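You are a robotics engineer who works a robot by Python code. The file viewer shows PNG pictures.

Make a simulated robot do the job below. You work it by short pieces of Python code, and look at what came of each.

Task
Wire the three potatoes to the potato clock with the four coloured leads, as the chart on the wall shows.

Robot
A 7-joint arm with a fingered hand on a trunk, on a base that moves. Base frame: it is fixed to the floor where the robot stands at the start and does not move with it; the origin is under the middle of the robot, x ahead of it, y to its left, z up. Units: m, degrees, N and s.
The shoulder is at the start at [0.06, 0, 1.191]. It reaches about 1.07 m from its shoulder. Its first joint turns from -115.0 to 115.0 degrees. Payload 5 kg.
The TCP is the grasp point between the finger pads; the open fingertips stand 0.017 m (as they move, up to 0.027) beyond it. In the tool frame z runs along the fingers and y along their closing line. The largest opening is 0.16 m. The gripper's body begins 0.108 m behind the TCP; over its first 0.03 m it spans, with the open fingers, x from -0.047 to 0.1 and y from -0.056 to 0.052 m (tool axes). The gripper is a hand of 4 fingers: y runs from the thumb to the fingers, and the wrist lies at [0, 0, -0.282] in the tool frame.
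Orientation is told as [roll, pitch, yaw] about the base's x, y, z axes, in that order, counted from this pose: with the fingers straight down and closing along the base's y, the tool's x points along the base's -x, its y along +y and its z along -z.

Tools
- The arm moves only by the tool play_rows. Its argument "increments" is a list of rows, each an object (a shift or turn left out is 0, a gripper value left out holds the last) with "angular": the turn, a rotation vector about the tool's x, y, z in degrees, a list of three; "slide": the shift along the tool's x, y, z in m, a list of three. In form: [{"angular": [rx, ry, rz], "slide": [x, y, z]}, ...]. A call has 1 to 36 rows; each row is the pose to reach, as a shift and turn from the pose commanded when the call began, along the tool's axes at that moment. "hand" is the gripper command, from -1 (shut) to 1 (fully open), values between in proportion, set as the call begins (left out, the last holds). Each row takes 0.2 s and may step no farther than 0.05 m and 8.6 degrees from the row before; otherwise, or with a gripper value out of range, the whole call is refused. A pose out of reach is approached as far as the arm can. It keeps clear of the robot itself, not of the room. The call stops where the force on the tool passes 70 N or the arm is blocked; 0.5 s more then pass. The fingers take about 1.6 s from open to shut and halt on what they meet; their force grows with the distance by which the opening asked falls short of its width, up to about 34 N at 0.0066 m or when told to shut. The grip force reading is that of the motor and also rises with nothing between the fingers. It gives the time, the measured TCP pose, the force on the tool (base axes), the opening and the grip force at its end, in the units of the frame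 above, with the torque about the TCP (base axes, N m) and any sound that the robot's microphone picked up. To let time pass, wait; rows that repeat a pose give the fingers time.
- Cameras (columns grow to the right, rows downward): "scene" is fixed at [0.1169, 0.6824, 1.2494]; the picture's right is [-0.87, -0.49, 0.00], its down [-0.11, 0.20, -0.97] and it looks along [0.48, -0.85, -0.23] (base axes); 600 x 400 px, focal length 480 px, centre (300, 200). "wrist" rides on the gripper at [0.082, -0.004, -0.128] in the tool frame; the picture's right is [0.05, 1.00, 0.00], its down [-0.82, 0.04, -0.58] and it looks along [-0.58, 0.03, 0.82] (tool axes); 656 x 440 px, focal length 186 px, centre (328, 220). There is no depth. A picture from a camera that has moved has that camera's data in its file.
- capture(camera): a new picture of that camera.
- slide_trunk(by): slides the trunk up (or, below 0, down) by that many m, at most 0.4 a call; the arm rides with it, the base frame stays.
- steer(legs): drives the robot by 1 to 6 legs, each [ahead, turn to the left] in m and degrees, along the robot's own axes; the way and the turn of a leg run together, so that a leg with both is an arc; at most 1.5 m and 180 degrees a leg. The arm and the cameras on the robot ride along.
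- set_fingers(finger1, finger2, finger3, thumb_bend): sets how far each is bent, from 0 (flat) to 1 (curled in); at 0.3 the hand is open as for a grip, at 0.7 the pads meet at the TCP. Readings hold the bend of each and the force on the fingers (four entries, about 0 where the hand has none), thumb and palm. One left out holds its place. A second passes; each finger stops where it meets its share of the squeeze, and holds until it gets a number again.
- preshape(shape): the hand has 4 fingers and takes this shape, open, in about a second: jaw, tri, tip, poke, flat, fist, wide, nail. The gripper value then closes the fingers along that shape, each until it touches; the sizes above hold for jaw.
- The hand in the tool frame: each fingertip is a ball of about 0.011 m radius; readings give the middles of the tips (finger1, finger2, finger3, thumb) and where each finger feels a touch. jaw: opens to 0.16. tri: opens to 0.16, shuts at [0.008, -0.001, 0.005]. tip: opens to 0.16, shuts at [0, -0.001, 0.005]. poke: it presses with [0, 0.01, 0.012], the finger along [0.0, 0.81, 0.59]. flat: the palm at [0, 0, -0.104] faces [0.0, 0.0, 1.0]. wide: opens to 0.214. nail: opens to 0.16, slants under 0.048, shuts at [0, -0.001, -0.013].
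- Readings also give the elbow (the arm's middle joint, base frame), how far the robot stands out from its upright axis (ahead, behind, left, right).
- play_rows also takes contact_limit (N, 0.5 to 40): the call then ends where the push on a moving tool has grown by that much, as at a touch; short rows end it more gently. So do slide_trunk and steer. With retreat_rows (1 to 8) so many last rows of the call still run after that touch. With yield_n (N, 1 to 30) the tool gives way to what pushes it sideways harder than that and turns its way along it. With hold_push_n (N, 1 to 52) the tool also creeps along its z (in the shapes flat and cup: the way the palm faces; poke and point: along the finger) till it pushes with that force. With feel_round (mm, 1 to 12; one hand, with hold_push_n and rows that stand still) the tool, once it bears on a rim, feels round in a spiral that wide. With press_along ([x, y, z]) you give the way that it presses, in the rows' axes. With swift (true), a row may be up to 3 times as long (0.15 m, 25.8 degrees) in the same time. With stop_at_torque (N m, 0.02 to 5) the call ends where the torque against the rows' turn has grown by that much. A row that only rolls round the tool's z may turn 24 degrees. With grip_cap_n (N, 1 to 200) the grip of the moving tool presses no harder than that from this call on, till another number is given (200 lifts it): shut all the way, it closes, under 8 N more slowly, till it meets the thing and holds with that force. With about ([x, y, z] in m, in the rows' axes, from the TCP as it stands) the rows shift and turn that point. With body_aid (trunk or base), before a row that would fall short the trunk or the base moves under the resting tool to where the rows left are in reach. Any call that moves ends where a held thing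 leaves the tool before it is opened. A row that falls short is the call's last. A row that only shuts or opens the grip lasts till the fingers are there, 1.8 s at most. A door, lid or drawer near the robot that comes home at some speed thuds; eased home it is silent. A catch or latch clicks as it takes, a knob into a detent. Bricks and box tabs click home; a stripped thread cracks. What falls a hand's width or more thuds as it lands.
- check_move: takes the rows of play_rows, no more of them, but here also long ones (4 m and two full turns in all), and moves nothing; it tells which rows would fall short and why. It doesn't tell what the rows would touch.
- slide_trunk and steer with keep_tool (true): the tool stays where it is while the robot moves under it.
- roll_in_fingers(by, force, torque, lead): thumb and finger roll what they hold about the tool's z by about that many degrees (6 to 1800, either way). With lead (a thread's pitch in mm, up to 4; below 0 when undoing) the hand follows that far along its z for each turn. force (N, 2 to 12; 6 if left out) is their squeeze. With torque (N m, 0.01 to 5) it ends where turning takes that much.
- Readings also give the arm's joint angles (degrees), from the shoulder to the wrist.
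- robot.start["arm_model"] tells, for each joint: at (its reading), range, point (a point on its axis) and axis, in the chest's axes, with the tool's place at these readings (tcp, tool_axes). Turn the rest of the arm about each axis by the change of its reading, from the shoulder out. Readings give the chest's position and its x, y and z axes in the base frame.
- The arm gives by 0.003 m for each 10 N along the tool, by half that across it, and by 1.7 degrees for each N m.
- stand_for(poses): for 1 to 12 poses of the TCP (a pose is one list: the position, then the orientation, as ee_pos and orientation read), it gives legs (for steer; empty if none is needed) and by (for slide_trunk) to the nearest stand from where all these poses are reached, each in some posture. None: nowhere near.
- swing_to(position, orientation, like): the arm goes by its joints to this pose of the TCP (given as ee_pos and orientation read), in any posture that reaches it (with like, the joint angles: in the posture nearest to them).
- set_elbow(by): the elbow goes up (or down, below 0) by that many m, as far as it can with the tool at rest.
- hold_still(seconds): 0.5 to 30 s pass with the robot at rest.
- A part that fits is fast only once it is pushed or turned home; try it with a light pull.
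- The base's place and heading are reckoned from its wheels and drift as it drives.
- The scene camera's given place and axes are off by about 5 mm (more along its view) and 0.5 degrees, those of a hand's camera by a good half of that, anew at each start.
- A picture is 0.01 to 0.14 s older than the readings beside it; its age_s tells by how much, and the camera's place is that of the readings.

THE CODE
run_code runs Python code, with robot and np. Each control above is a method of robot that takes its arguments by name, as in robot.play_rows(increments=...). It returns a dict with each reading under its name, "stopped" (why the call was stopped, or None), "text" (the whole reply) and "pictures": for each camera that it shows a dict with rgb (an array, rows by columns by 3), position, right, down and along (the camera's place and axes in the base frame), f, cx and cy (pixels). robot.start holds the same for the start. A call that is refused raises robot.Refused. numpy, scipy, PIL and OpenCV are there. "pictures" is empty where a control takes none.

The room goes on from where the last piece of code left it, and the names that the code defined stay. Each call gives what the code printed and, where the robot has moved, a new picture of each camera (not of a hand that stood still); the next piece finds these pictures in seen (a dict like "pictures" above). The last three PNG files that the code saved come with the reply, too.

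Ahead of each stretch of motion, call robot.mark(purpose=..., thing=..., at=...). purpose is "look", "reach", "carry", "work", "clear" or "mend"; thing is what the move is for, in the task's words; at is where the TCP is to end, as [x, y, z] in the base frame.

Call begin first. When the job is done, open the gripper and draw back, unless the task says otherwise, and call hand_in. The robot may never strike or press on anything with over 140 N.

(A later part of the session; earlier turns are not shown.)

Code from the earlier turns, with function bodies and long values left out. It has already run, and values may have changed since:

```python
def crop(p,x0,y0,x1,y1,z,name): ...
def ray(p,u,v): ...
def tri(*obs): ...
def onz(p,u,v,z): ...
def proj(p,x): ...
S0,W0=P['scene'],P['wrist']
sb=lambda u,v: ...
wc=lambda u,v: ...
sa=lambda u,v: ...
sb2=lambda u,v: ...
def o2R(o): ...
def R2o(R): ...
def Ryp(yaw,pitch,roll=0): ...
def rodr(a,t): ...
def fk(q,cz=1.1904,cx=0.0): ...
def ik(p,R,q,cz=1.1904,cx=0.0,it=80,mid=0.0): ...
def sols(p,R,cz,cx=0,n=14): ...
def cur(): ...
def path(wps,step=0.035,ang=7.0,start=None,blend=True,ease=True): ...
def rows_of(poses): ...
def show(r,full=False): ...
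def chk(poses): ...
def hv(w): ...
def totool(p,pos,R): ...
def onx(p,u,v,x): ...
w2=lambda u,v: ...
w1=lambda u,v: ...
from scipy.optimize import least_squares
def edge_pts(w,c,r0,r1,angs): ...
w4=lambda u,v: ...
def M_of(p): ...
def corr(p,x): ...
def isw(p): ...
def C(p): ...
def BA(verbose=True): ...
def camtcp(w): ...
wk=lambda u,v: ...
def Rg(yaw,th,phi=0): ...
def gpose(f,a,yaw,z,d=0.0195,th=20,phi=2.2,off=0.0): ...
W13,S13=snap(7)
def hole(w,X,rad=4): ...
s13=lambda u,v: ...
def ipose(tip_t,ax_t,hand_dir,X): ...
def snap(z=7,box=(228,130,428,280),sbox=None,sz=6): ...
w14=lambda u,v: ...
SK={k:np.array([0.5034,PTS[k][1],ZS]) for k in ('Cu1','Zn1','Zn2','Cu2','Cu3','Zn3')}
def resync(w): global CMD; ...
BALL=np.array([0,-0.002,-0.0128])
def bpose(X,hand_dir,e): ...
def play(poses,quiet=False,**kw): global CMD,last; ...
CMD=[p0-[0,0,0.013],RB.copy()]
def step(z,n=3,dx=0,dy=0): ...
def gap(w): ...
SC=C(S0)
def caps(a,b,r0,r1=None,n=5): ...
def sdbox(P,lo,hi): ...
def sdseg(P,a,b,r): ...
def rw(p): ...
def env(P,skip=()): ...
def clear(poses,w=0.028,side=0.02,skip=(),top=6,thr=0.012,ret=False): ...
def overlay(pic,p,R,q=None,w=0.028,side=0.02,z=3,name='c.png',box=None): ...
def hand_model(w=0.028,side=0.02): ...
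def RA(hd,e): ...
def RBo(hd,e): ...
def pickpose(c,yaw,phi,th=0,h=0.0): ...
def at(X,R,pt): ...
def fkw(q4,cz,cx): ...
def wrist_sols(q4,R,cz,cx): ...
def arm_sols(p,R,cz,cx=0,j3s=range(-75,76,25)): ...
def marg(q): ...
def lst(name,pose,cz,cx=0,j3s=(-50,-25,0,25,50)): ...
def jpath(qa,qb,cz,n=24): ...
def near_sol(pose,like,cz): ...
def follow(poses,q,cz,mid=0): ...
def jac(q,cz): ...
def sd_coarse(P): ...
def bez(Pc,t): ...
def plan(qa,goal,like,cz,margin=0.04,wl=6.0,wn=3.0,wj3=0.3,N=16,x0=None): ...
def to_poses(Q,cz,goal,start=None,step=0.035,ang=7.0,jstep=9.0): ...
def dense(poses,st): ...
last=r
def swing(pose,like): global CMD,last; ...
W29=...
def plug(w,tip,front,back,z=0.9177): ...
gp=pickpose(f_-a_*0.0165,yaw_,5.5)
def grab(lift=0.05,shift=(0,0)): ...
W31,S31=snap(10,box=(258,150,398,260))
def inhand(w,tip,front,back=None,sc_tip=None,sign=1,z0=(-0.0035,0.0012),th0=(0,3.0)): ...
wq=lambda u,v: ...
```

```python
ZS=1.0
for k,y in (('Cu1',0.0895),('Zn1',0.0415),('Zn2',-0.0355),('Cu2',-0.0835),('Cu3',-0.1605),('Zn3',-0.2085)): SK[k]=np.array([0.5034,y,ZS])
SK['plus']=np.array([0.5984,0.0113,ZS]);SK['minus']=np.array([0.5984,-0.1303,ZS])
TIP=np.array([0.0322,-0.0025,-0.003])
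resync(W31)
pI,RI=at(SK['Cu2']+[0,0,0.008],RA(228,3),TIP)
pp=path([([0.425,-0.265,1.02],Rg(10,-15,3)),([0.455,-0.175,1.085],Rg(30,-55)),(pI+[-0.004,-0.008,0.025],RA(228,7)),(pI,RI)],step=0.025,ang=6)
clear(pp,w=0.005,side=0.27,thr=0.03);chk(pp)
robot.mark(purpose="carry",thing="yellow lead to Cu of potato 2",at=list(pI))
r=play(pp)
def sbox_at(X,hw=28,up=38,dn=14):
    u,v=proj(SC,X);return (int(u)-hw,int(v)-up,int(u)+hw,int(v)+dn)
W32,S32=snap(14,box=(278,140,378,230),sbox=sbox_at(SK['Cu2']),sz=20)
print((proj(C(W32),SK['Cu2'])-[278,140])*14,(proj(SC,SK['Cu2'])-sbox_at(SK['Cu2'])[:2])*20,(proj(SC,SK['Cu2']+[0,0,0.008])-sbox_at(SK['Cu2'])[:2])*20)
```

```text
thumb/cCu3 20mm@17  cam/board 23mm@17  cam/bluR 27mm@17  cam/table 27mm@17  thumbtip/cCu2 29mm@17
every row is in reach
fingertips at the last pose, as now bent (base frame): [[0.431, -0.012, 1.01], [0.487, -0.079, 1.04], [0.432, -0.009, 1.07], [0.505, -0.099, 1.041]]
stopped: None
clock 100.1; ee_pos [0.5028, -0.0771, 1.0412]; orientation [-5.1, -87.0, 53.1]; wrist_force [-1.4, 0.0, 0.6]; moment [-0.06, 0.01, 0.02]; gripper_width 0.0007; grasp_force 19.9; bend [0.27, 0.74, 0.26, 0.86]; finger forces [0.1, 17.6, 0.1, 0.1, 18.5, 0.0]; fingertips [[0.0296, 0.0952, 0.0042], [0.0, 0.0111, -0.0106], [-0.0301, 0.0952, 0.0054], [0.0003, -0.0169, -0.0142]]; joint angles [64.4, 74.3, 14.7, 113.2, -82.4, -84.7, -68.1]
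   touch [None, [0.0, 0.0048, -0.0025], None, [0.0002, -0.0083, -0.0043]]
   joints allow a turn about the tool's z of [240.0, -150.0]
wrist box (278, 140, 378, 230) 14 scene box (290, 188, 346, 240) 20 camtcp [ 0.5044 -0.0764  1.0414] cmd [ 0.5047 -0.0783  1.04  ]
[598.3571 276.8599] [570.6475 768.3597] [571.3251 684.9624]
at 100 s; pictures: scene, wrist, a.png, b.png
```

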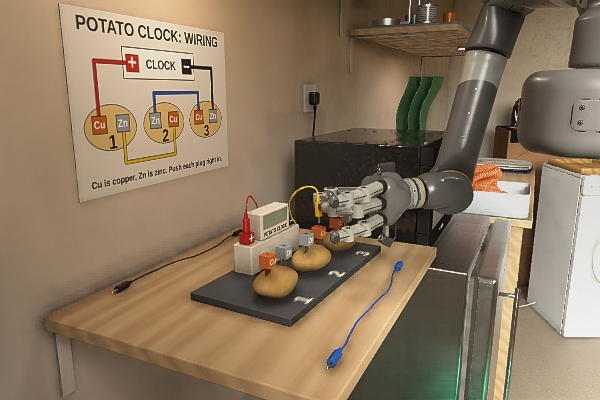

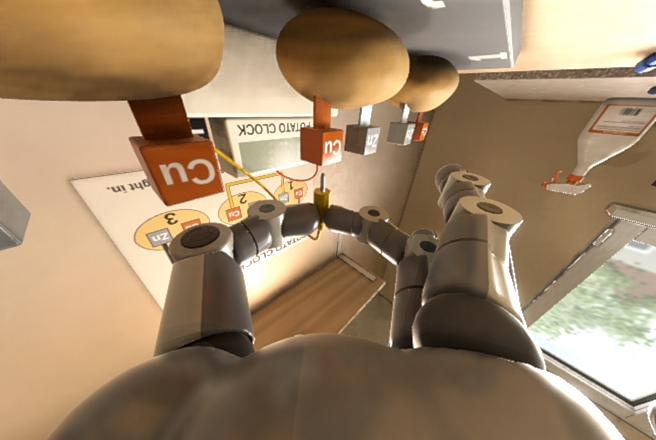

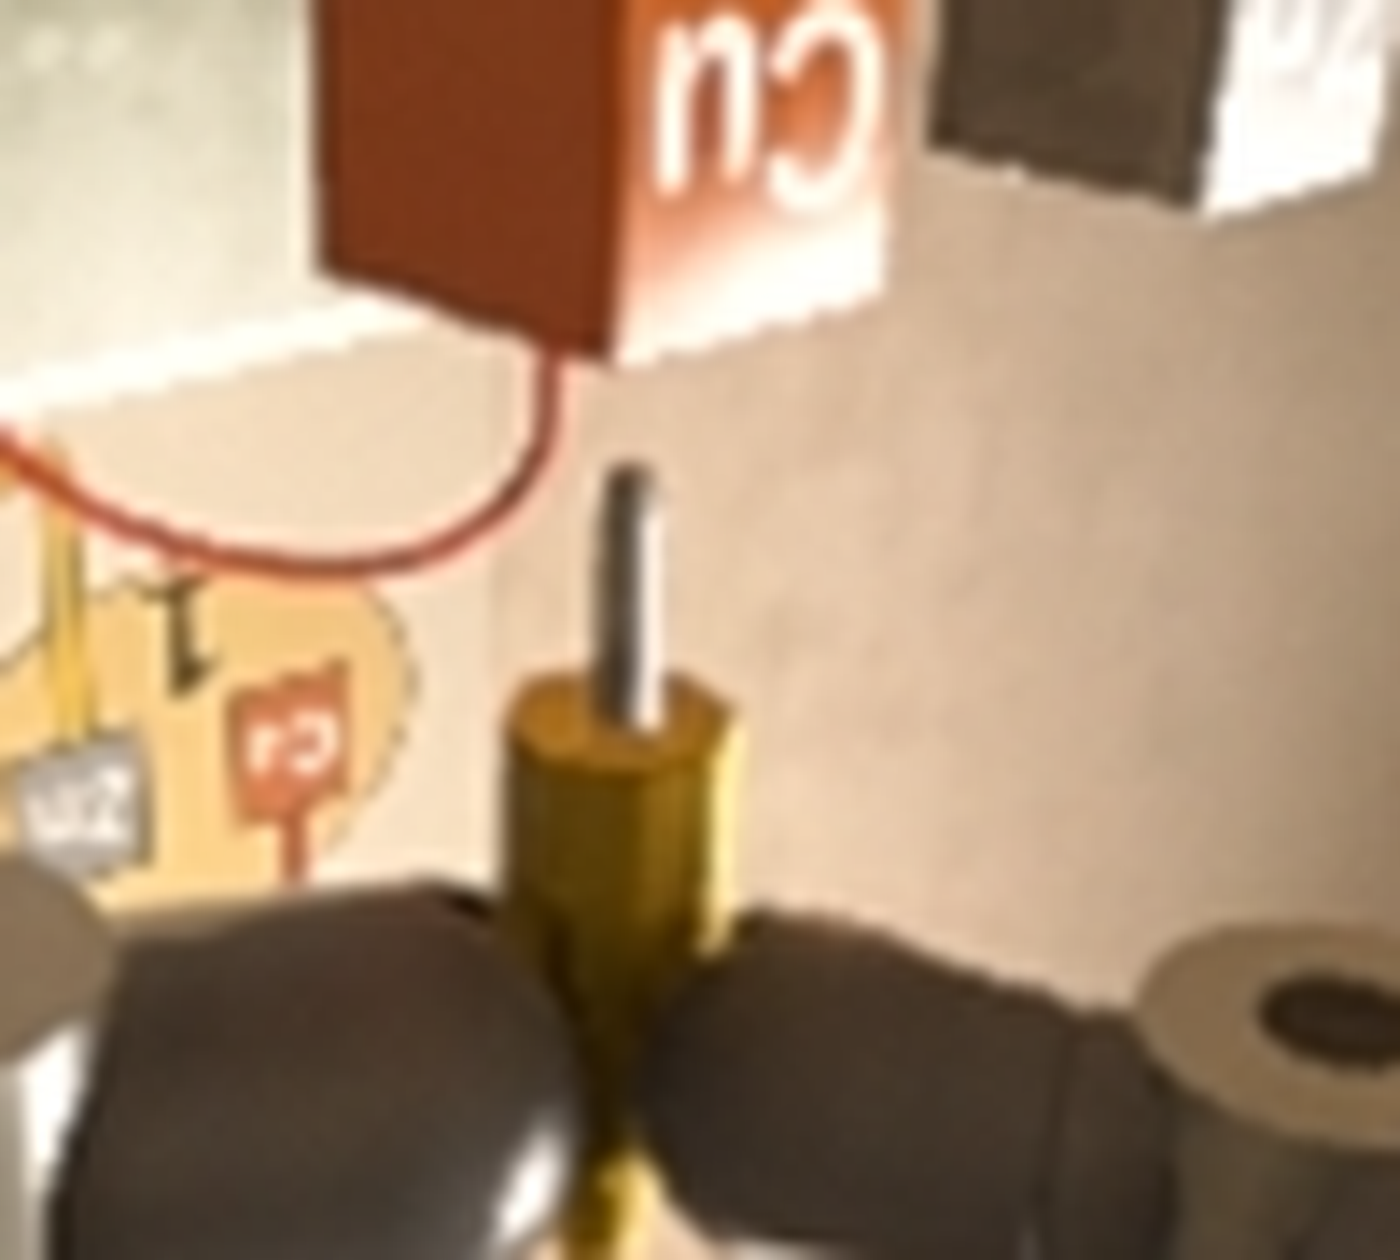

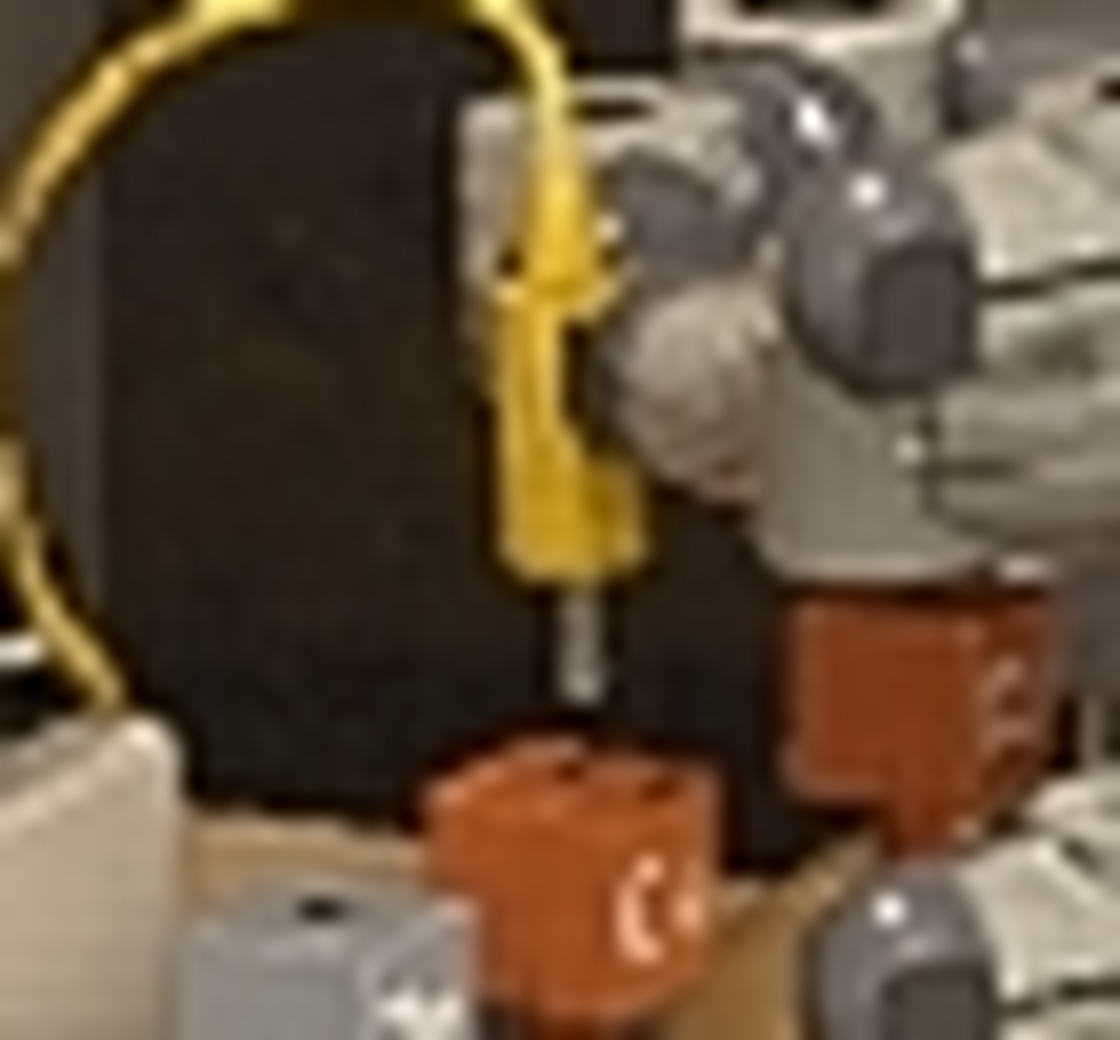

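```python
def align(w,wtip,whole,stip,shole):
    cw=C(w);T,e1=tri((cw,*wtip),(SC,*stip));H,e2=tri((cw,*whole),(SC,*shole))
    print('tip',T,e1,'hole',H,e2,'offset mm',(T-H)*1000);return T-H
wz=lambda u,v:(278+u/14,140+v/14)
def sz(box,z): return lambda u,v:(box[0]+u/z,box[1]+v/z)
ss=sz((290,188),20)
d=align(W32,wz(632,463),wz(603,279),ss(583,700),ss(571,768))
p1=CMD[0]-[d[0],d[1],0.0]
robot.mark(purpose="work",thing="yellow lead into Cu of potato 2",at=list(p1-[0,0,d[2]+0.007]))
r=play(path([(p1-[0,0,0.003],CMD[1]),(p1-[0,0,d[2]+0.0085],CMD[1])],step=0.002,ease=False,blend=False),contact_limit=4)
W33,S33=snap(14,box=(278,140,378,230),sbox=sbox_at(SK['Cu2']),sz=20)
```

```text
tip [ 0.5015 -0.0825  1.0079] [0.0008, 0.0008] hole [ 0.5033 -0.0833  1.0001] [0.0, 0.0] offset mm [-1.8016  0.821   7.7751]
stopped: stopped in row 9: the force on the tool changed by as much as was asked; the commanded pose now lies on the row's line, as far along as the tool got
clock 102.4; ee_pos [0.5038, -0.0779, 1.0285]; orientation [-4.8, -86.9, 52.7]; wrist_force [0.6, 1.5, -1.4]; moment [-0.02, 0.0, 0.02]; gripper_width 0.0007; grasp_force 19.6; bend [0.27, 0.74, 0.26, 0.86]; finger forces [0.0, 17.7, 0.1, 0.0, 19.4, 0.1]; fingertips [[0.0296, 0.0952, 0.0042], [0.0, 0.0111, -0.0106], [-0.0301, 0.0952, 0.0054], [0.0003, -0.0169, -0.0142]]; joint angles [64.0, 76.0, 14.4, 111.5, -82.5, -84.8, -68.2]
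   touch [None, [0.001, 0.0042, -0.0025], None, [0.002, -0.0075, -0.0047]]
   joints allow a turn about the tool's z of [240.0, -150.0]
   stopped in row 9 the force on the tool changed by as much as was asked; the commanded pose now lies on the row's line, as far along as the tool got
wrist box (278, 140, 378, 230) 14 scene box (290, 188, 346, 240) 20 camtcp [ 0.5054 -0.0788  1.0297] cmd [ 0.5038 -0.0779  1.0285]
at 102 s; pictures: scene, wrist, a.png, b.png
```

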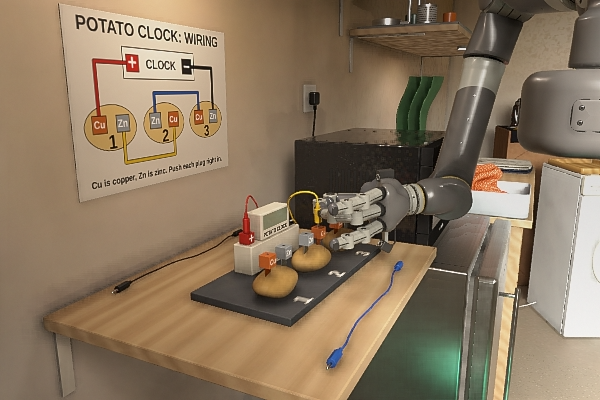

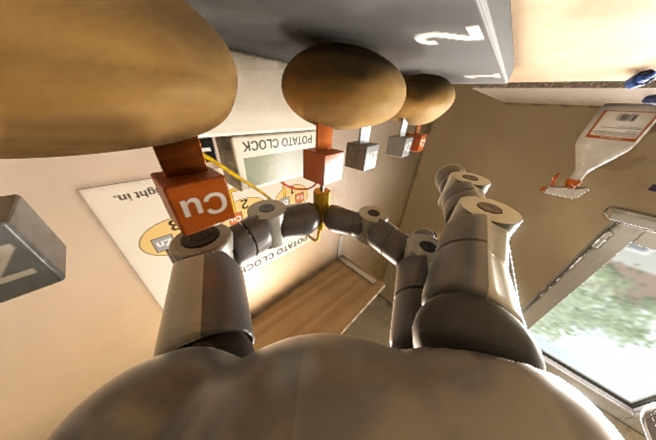

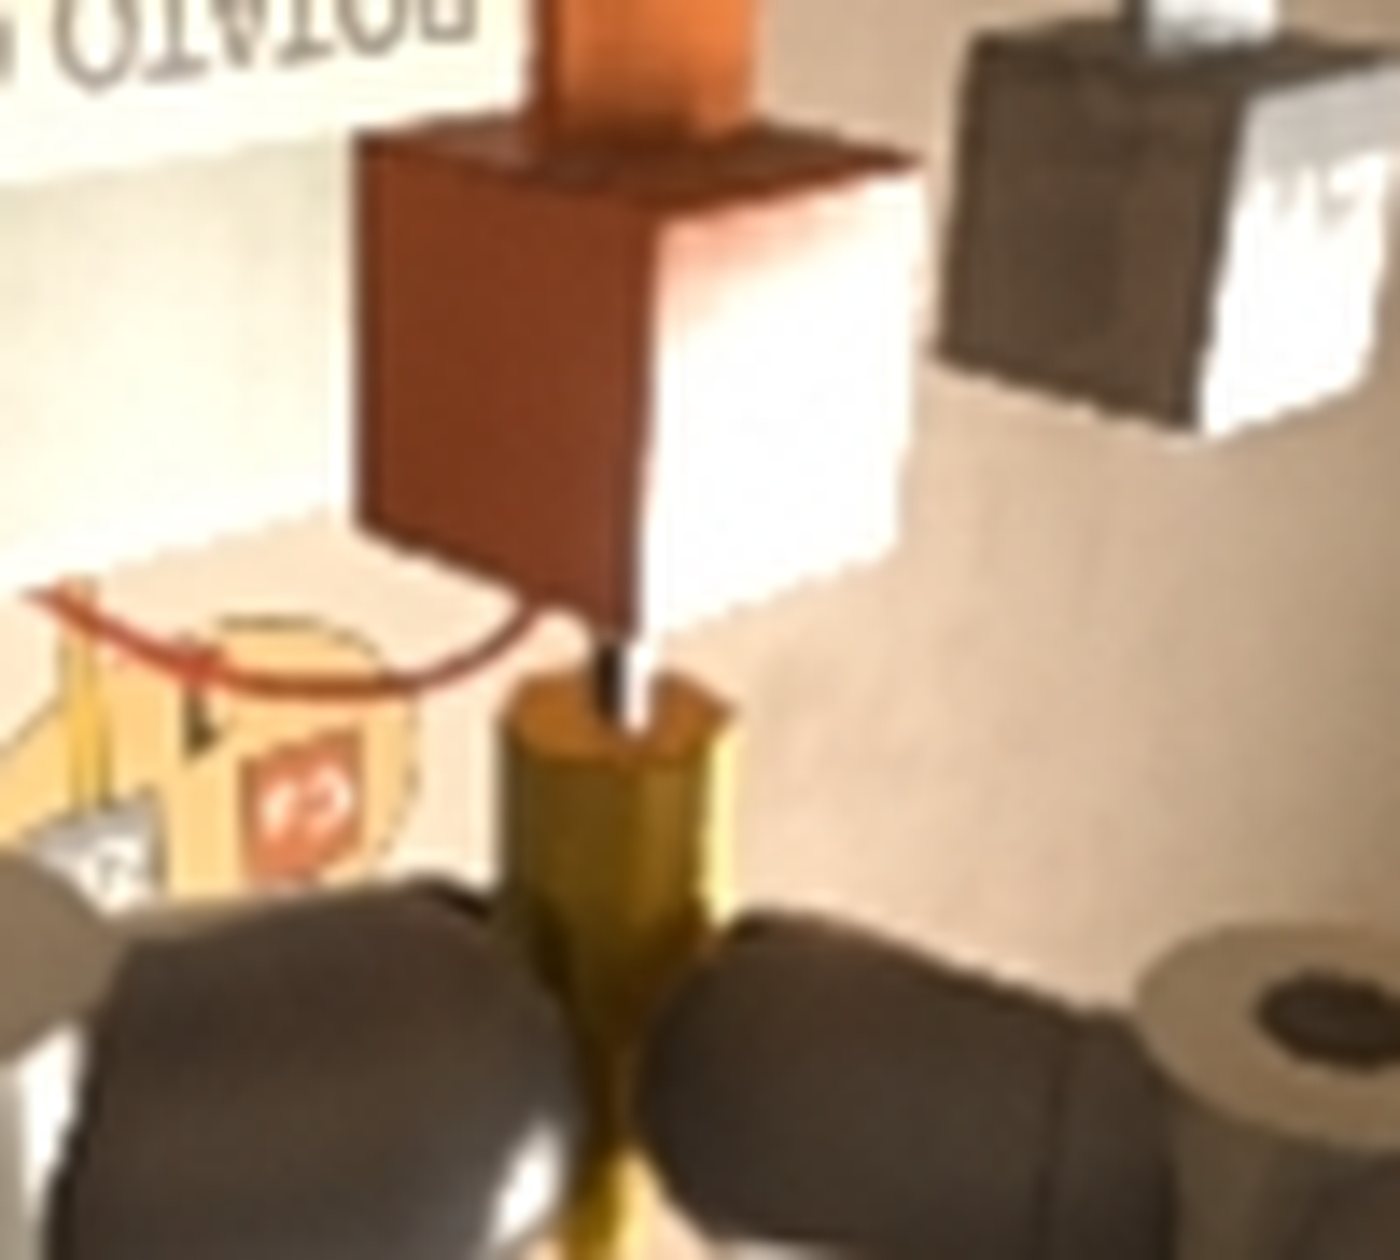

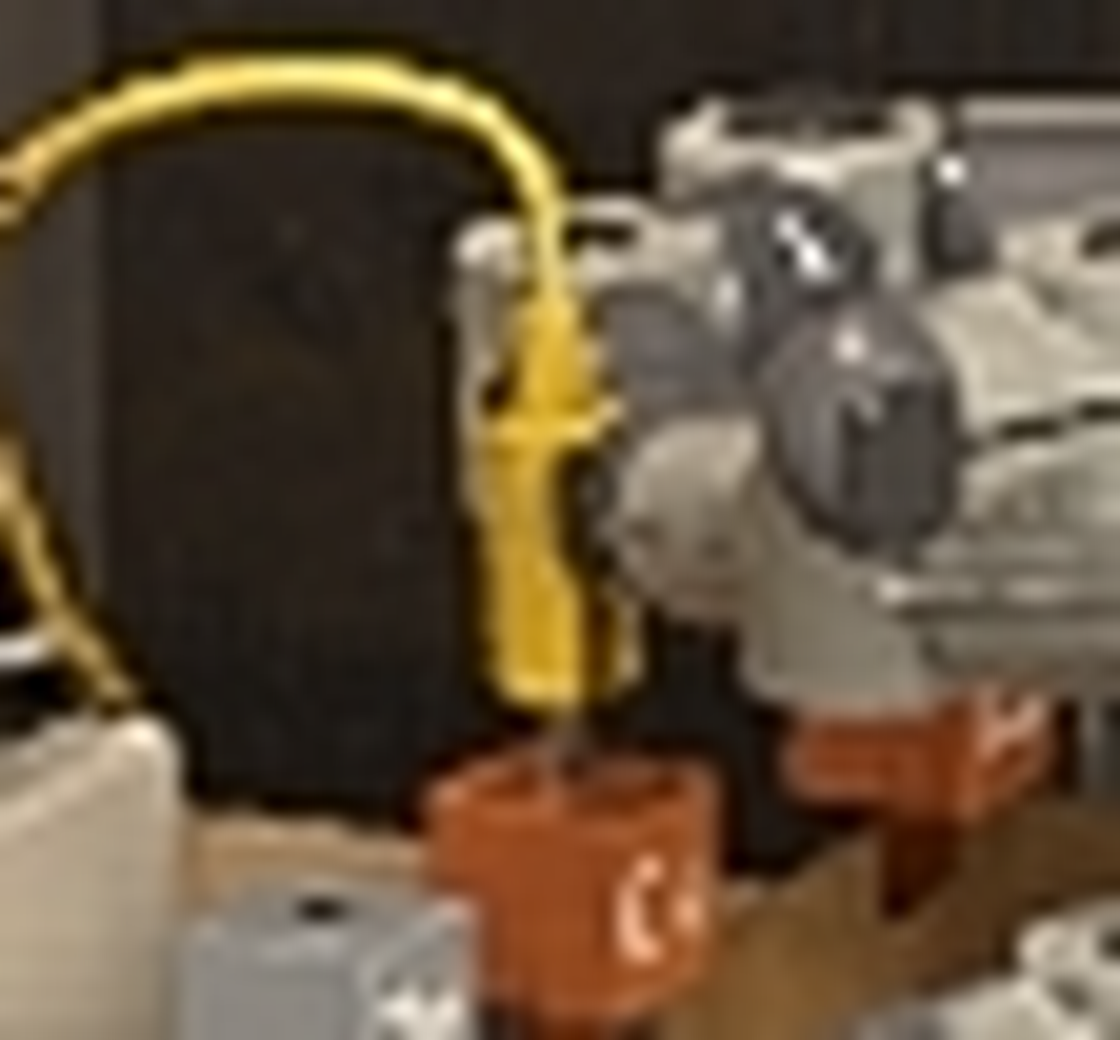

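```python
resync(W33)
p1=CMD[0].copy()
r=play([(p1-[0,0,z],CMD[1]) for z in(0.0016,0.0032,0.0045)])
W34,S34=snap(14,box=(278,140,378,230),sbox=sbox_at(SK['Cu2']),sz=20)
```

```text
stopped: None
clock 103.5; ee_pos [0.5033, -0.0782, 1.0255]; orientation [-0.1, -87.2, 48.1]; wrist_force [0.1, -0.1, 3.5]; moment [0.0, -0.02, -0.01]; gripper_width 0.0006; grasp_force 20.0; bend [0.27, 0.74, 0.26, 0.6]; finger forces [0.0, 18.6, 0.1, 0.1, 20.2, 0.0]; fingertips [[0.0296, 0.0952, 0.0042], [0.0, 0.0111, -0.0106], [-0.0301, 0.0952, 0.0054], [0.0, -0.0158, -0.0129]]; joint angles [64.1, 76.7, 14.4, 110.8, -82.7, -85.1, -67.8]
   touch [None, [0.0002, 0.004, -0.0001], None, [0.0005, -0.0081, -0.0056]]
   joints allow a turn about the tool's z of [240.0, -150.0]
wrist box (278, 140, 378, 230) 14 scene box (290, 188, 346, 240) 20 camtcp [ 0.5051 -0.0793  1.0265] cmd [ 0.5046 -0.0784  1.0246]
at 103 s; pictures: scene, wrist, a.png, b.png
```

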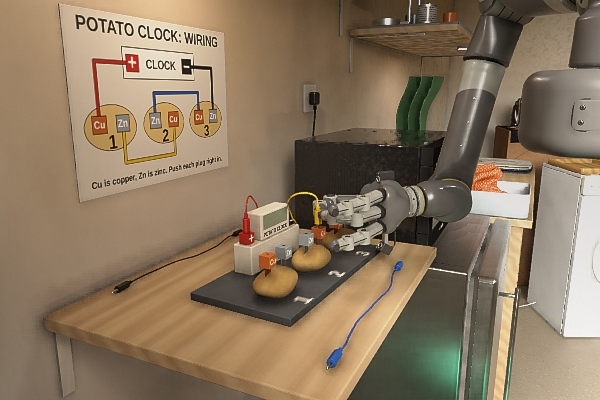

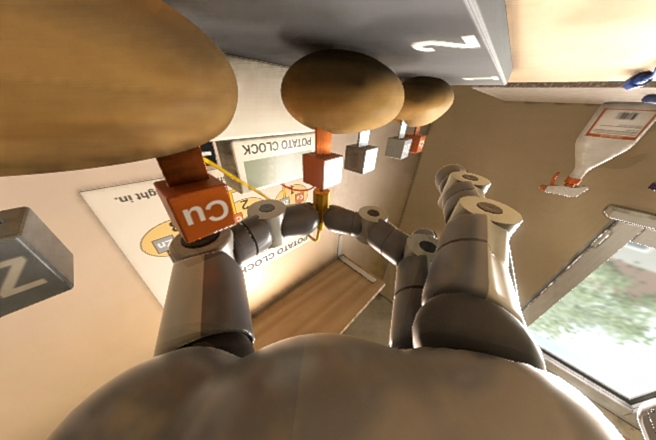

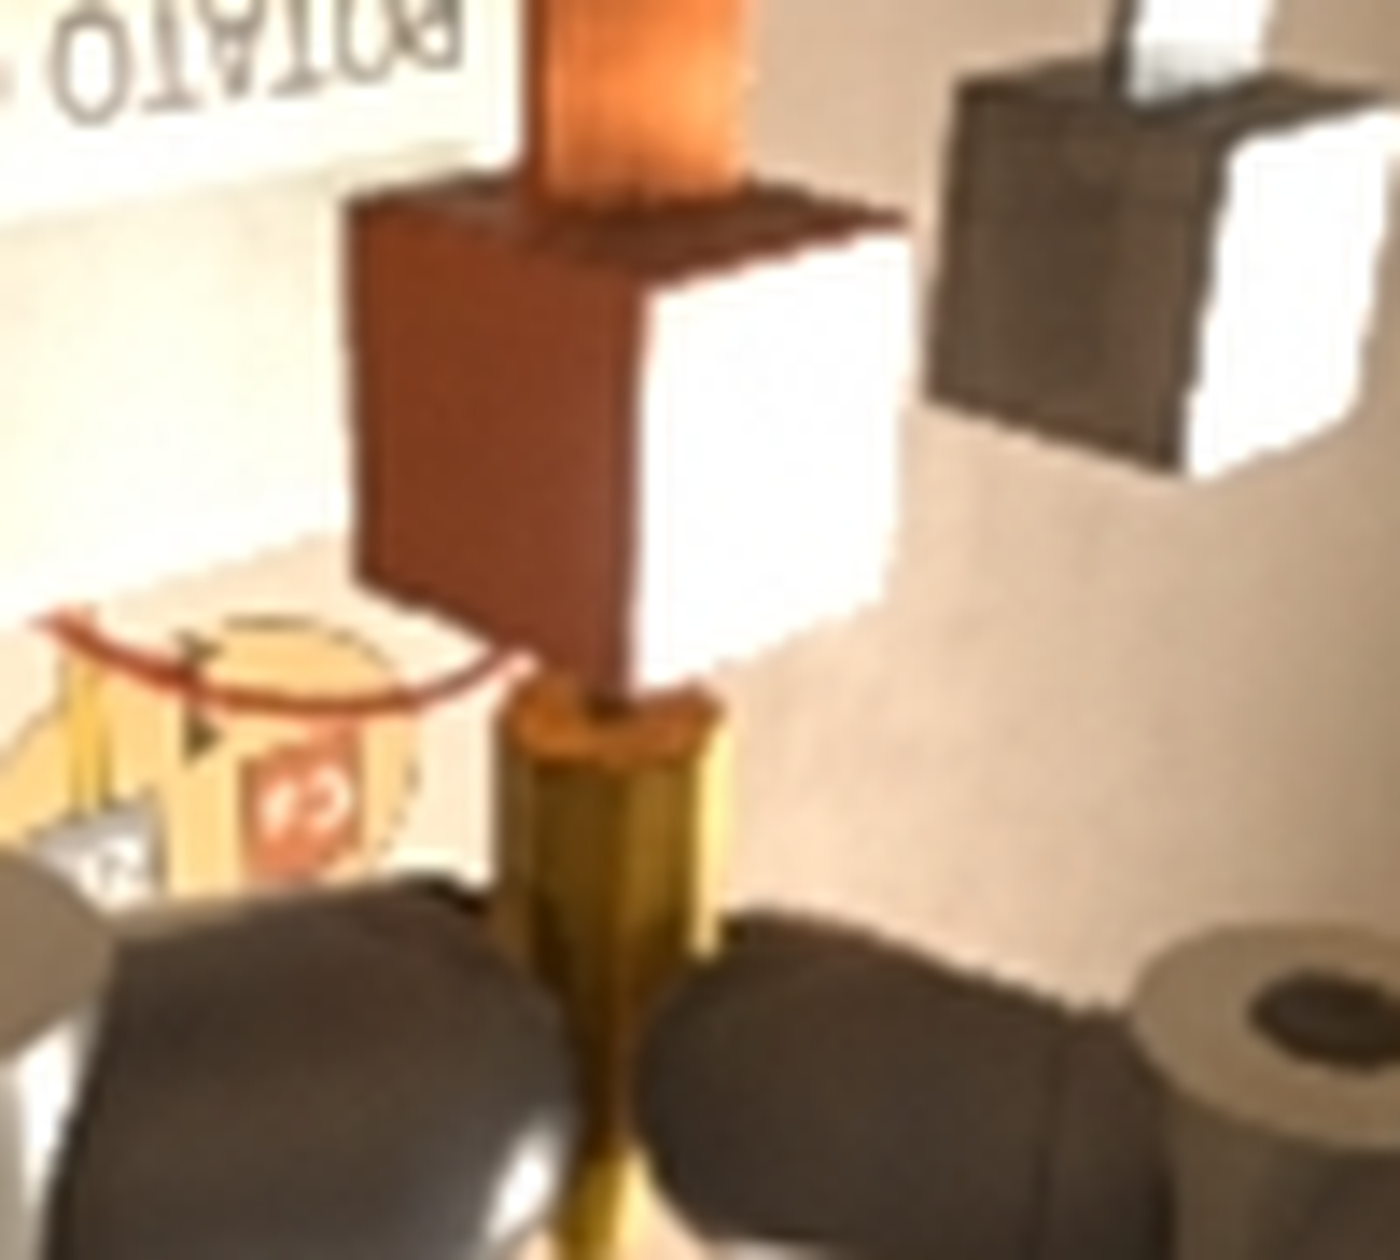

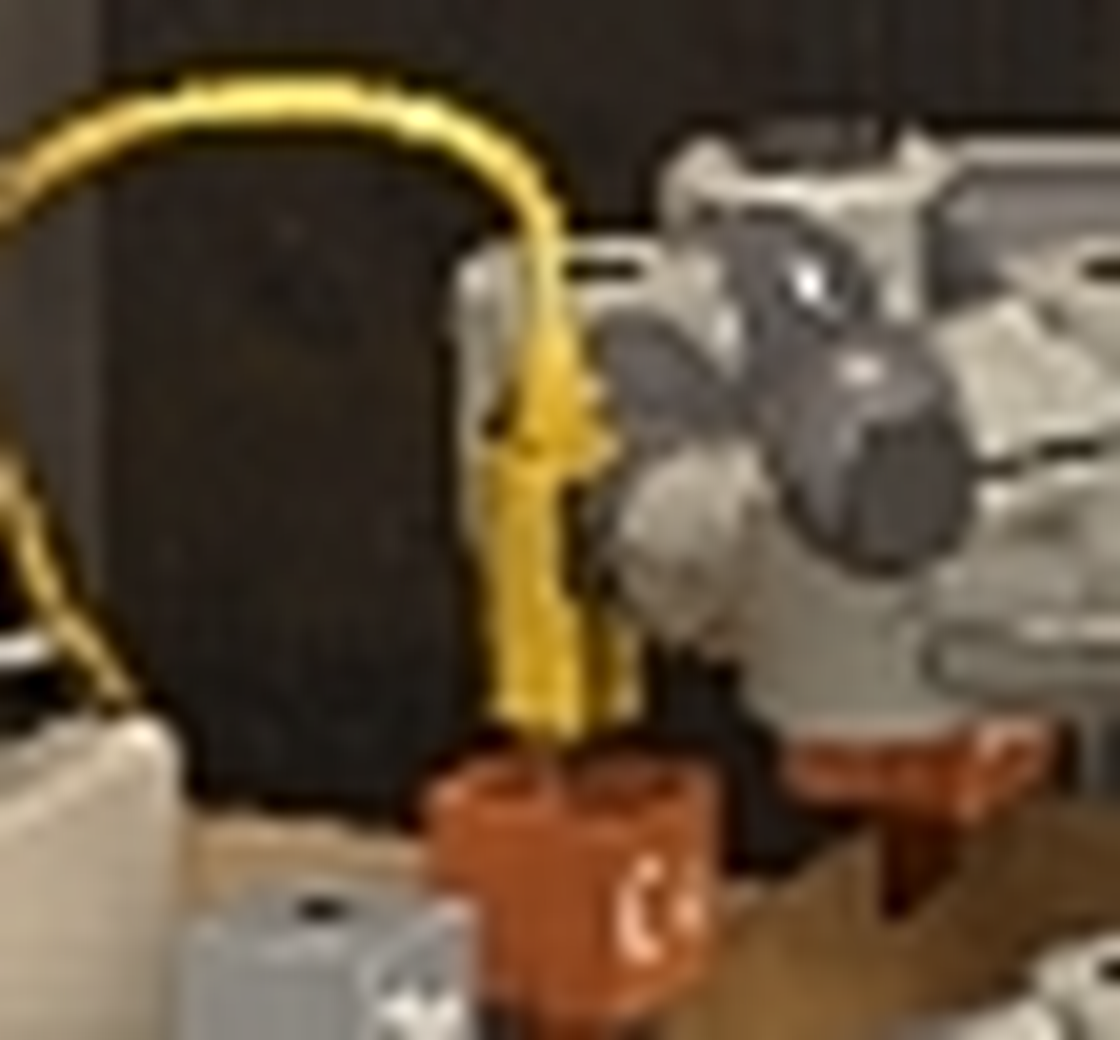

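```python
def regrip(name,R,gap=0.007,w=0.026,hgt=0.0185):
    pB,RB=at(SK[name]+[0,0,gap+hgt],R,BALL)
    r=play([(CMD[0]+[0,0,0.001],CMD[1])]*2+path([(pB,RB)],step=0.005,ang=4,start=(CMD[0]+[0,0,0.001],CMD[1])),hand=hv(w))
    return pB,RB
robot.mark(purpose="reach",thing="yellow plug in Cu of potato 2",at=list(SK['Cu2']+[0.008,0.009,0.022]))
pB,RB=regrip('Cu2',RA(228,18))
W35,S35=snap(10,box=(258,140,398,260),sbox=sbox_at(SK['Cu2']),sz=20)
```

```text
stopped: None
clock 105.3; ee_pos [0.5086, -0.0735, 1.021]; orientation [-0.1, -72.0, 48.1]; wrist_force [0.3, 0.5, -0.2]; moment [0.01, -0.03, -0.02]; gripper_width 0.0262; grasp_force 0.2; bend [0.02, 0.69, 0.03, 0.54]; finger forces [0.0, 0.0, 0.1, 0.0, 0.0, 0.0]; fingertips [[0.0301, 0.1242, -0.0148], [0.0, 0.0248, -0.0122], [-0.0304, 0.1228, -0.0127], [-0.0006, -0.0258, -0.0141]]; joint angles [57.2, 65.4, 11.4, 118.9, -79.2, -72.1, -72.2]
   joints allow a turn about the tool's z of [240.0, -100.0]
wrist box (258, 140, 398, 260) 10 scene box (290, 188, 346, 240) 20 camtcp [ 0.5108 -0.073   1.0225] cmd [ 0.5101 -0.0731  1.0215]
at 105 s; pictures: scene, wrist, a.png, b.png
```

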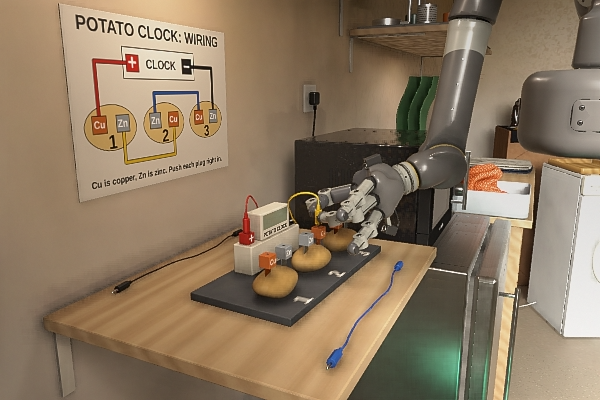

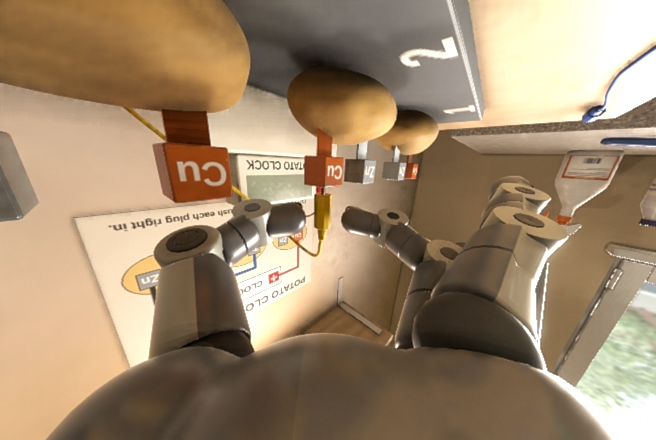

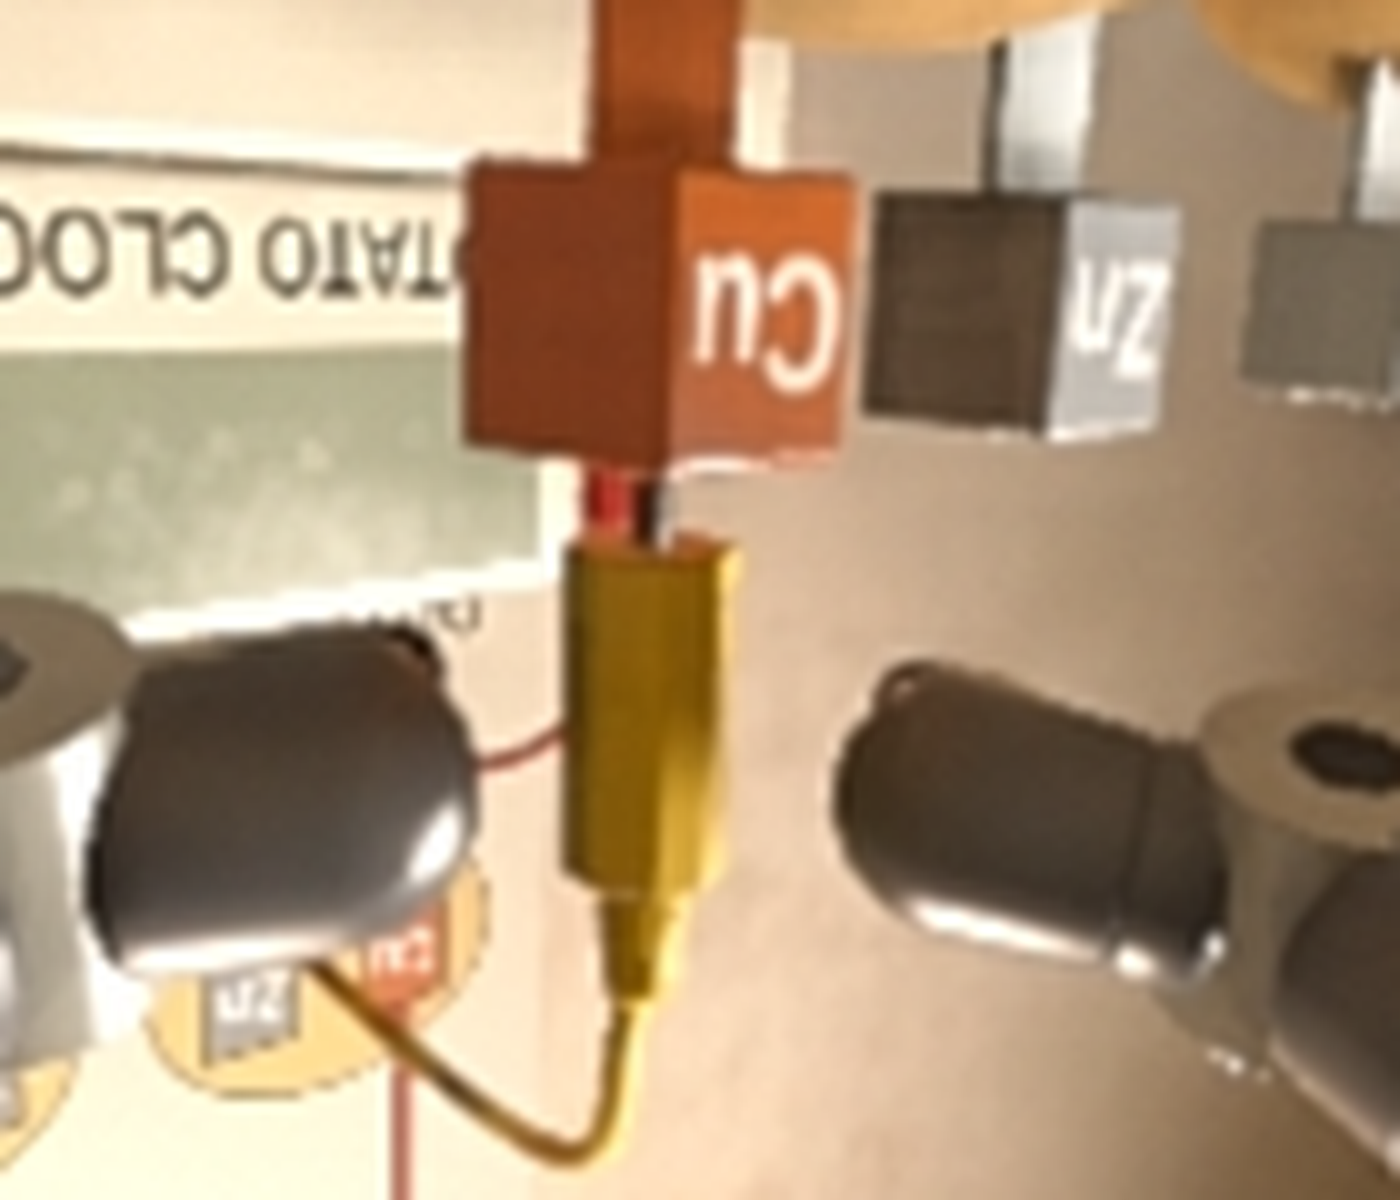

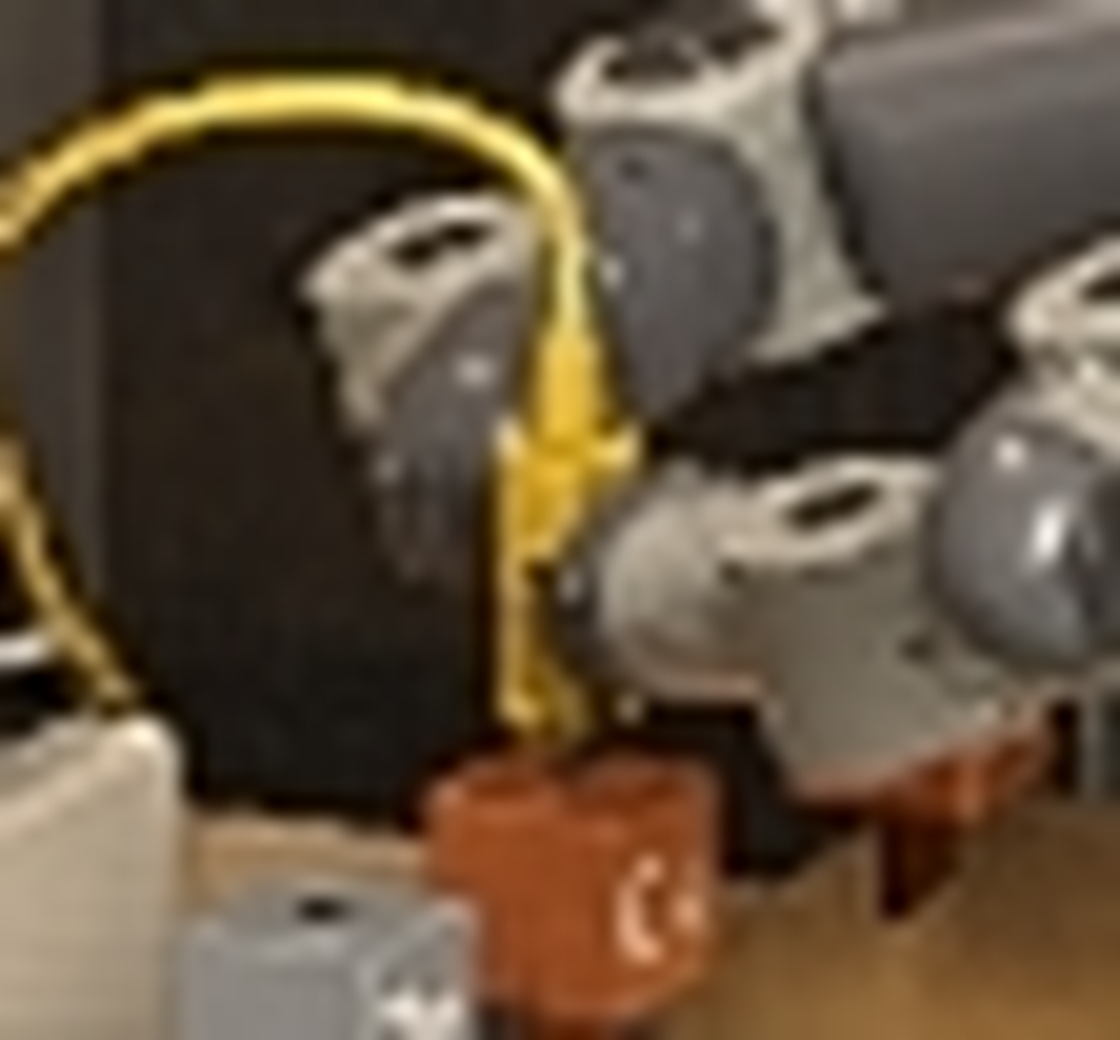

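```python
def press(depth=0.0145,lim=22):
    p,R=CMD[0].copy(),CMD[1].copy()
    r=play(path([(p-[0,0,depth],R)],step=0.0022,ease=False),contact_limit=lim,quiet=True)
    print('press',r['stopped'],r['wrist_force'],r.get('heard'),r['ee_pos'],r['finger forces'],r.get('touch'));return r
def pull(extra=0.0016):
    p,R=CMD[0].copy(),CMD[1].copy();F=last['wrist_force'][2]
    zn=p+[0,0,F/2750];tp=zn+[0,0,extra]
    r=play(path([(tp,R)],step=0.004,ease=False)+[(tp,R)]*3,quiet=True)
    print('pull',r['stopped'],r.get('mean force'),r['wrist_force'],r.get('heard'),r['ee_pos']);return r
robot.mark(purpose="work",thing="yellow lead into Cu of potato 2",at=list(pB-[0,0,0.007]))
r=play([(CMD[0]+CMD[1][:,1]*0.0015,CMD[1])]*3,hand=-1,grip_cap_n=200)
r=press()
W36,S36=snap(10,box=(258,140,398,260),sbox=sbox_at(SK['Cu2']),sz=20)
if r.get('heard') and not r['stopped']: r=pull()
```

```text
stopped: None
clock 106.3; ee_pos [0.5082, -0.0726, 1.0211]; orientation [0.0, -72.1, 48.0]; wrist_force [-0.3, 0.6, -0.8]; moment [-0.03, 0.0, -0.03]; gripper_width 0.0091; grasp_force 24.4; bend [0.02, 0.73, 0.01, 0.57]; finger forces [0.1, 1.5, 0.0, 0.0, 1.3, 0.1]; fingertips [[0.0301, 0.1242, -0.0148], [0.0, 0.0118, -0.0109], [-0.0297, 0.1253, -0.0152], [0.0, -0.0206, -0.014]]; joint angles [57.2, 65.4, 11.4, 119.1, -79.1, -72.1, -72.4]
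   mean force [0.07, -0.36, -0.27]
   touch [None, [0.0003, 0.0033, -0.0119], None, [0.0, -0.0094, -0.0132]]
   joints allow a turn about the tool's z of [240.0, -100.0]
press stopped in row 7: the force on the tool changed by as much as was asked; the commanded pose now lies on the row's line, as far along as the tool got [1.1, -0.7, 3.7] snap [0.5097, -0.0726, 1.0148] [0.0, 28.7, 0.0, 0.0, 30.8, 0.0] [None, [-0.0003, 0.005, -0.0141], None, [0.0002, -0.0075, -0.0156]]
wrist box (258, 140, 398, 260) 10 scene box (290, 188, 346, 240) 20 camtcp [ 0.5104 -0.0726  1.0152] cmd [ 0.5097 -0.0726  1.0148]
at 108 s; pictures: scene, wrist, a.png, b.png
```

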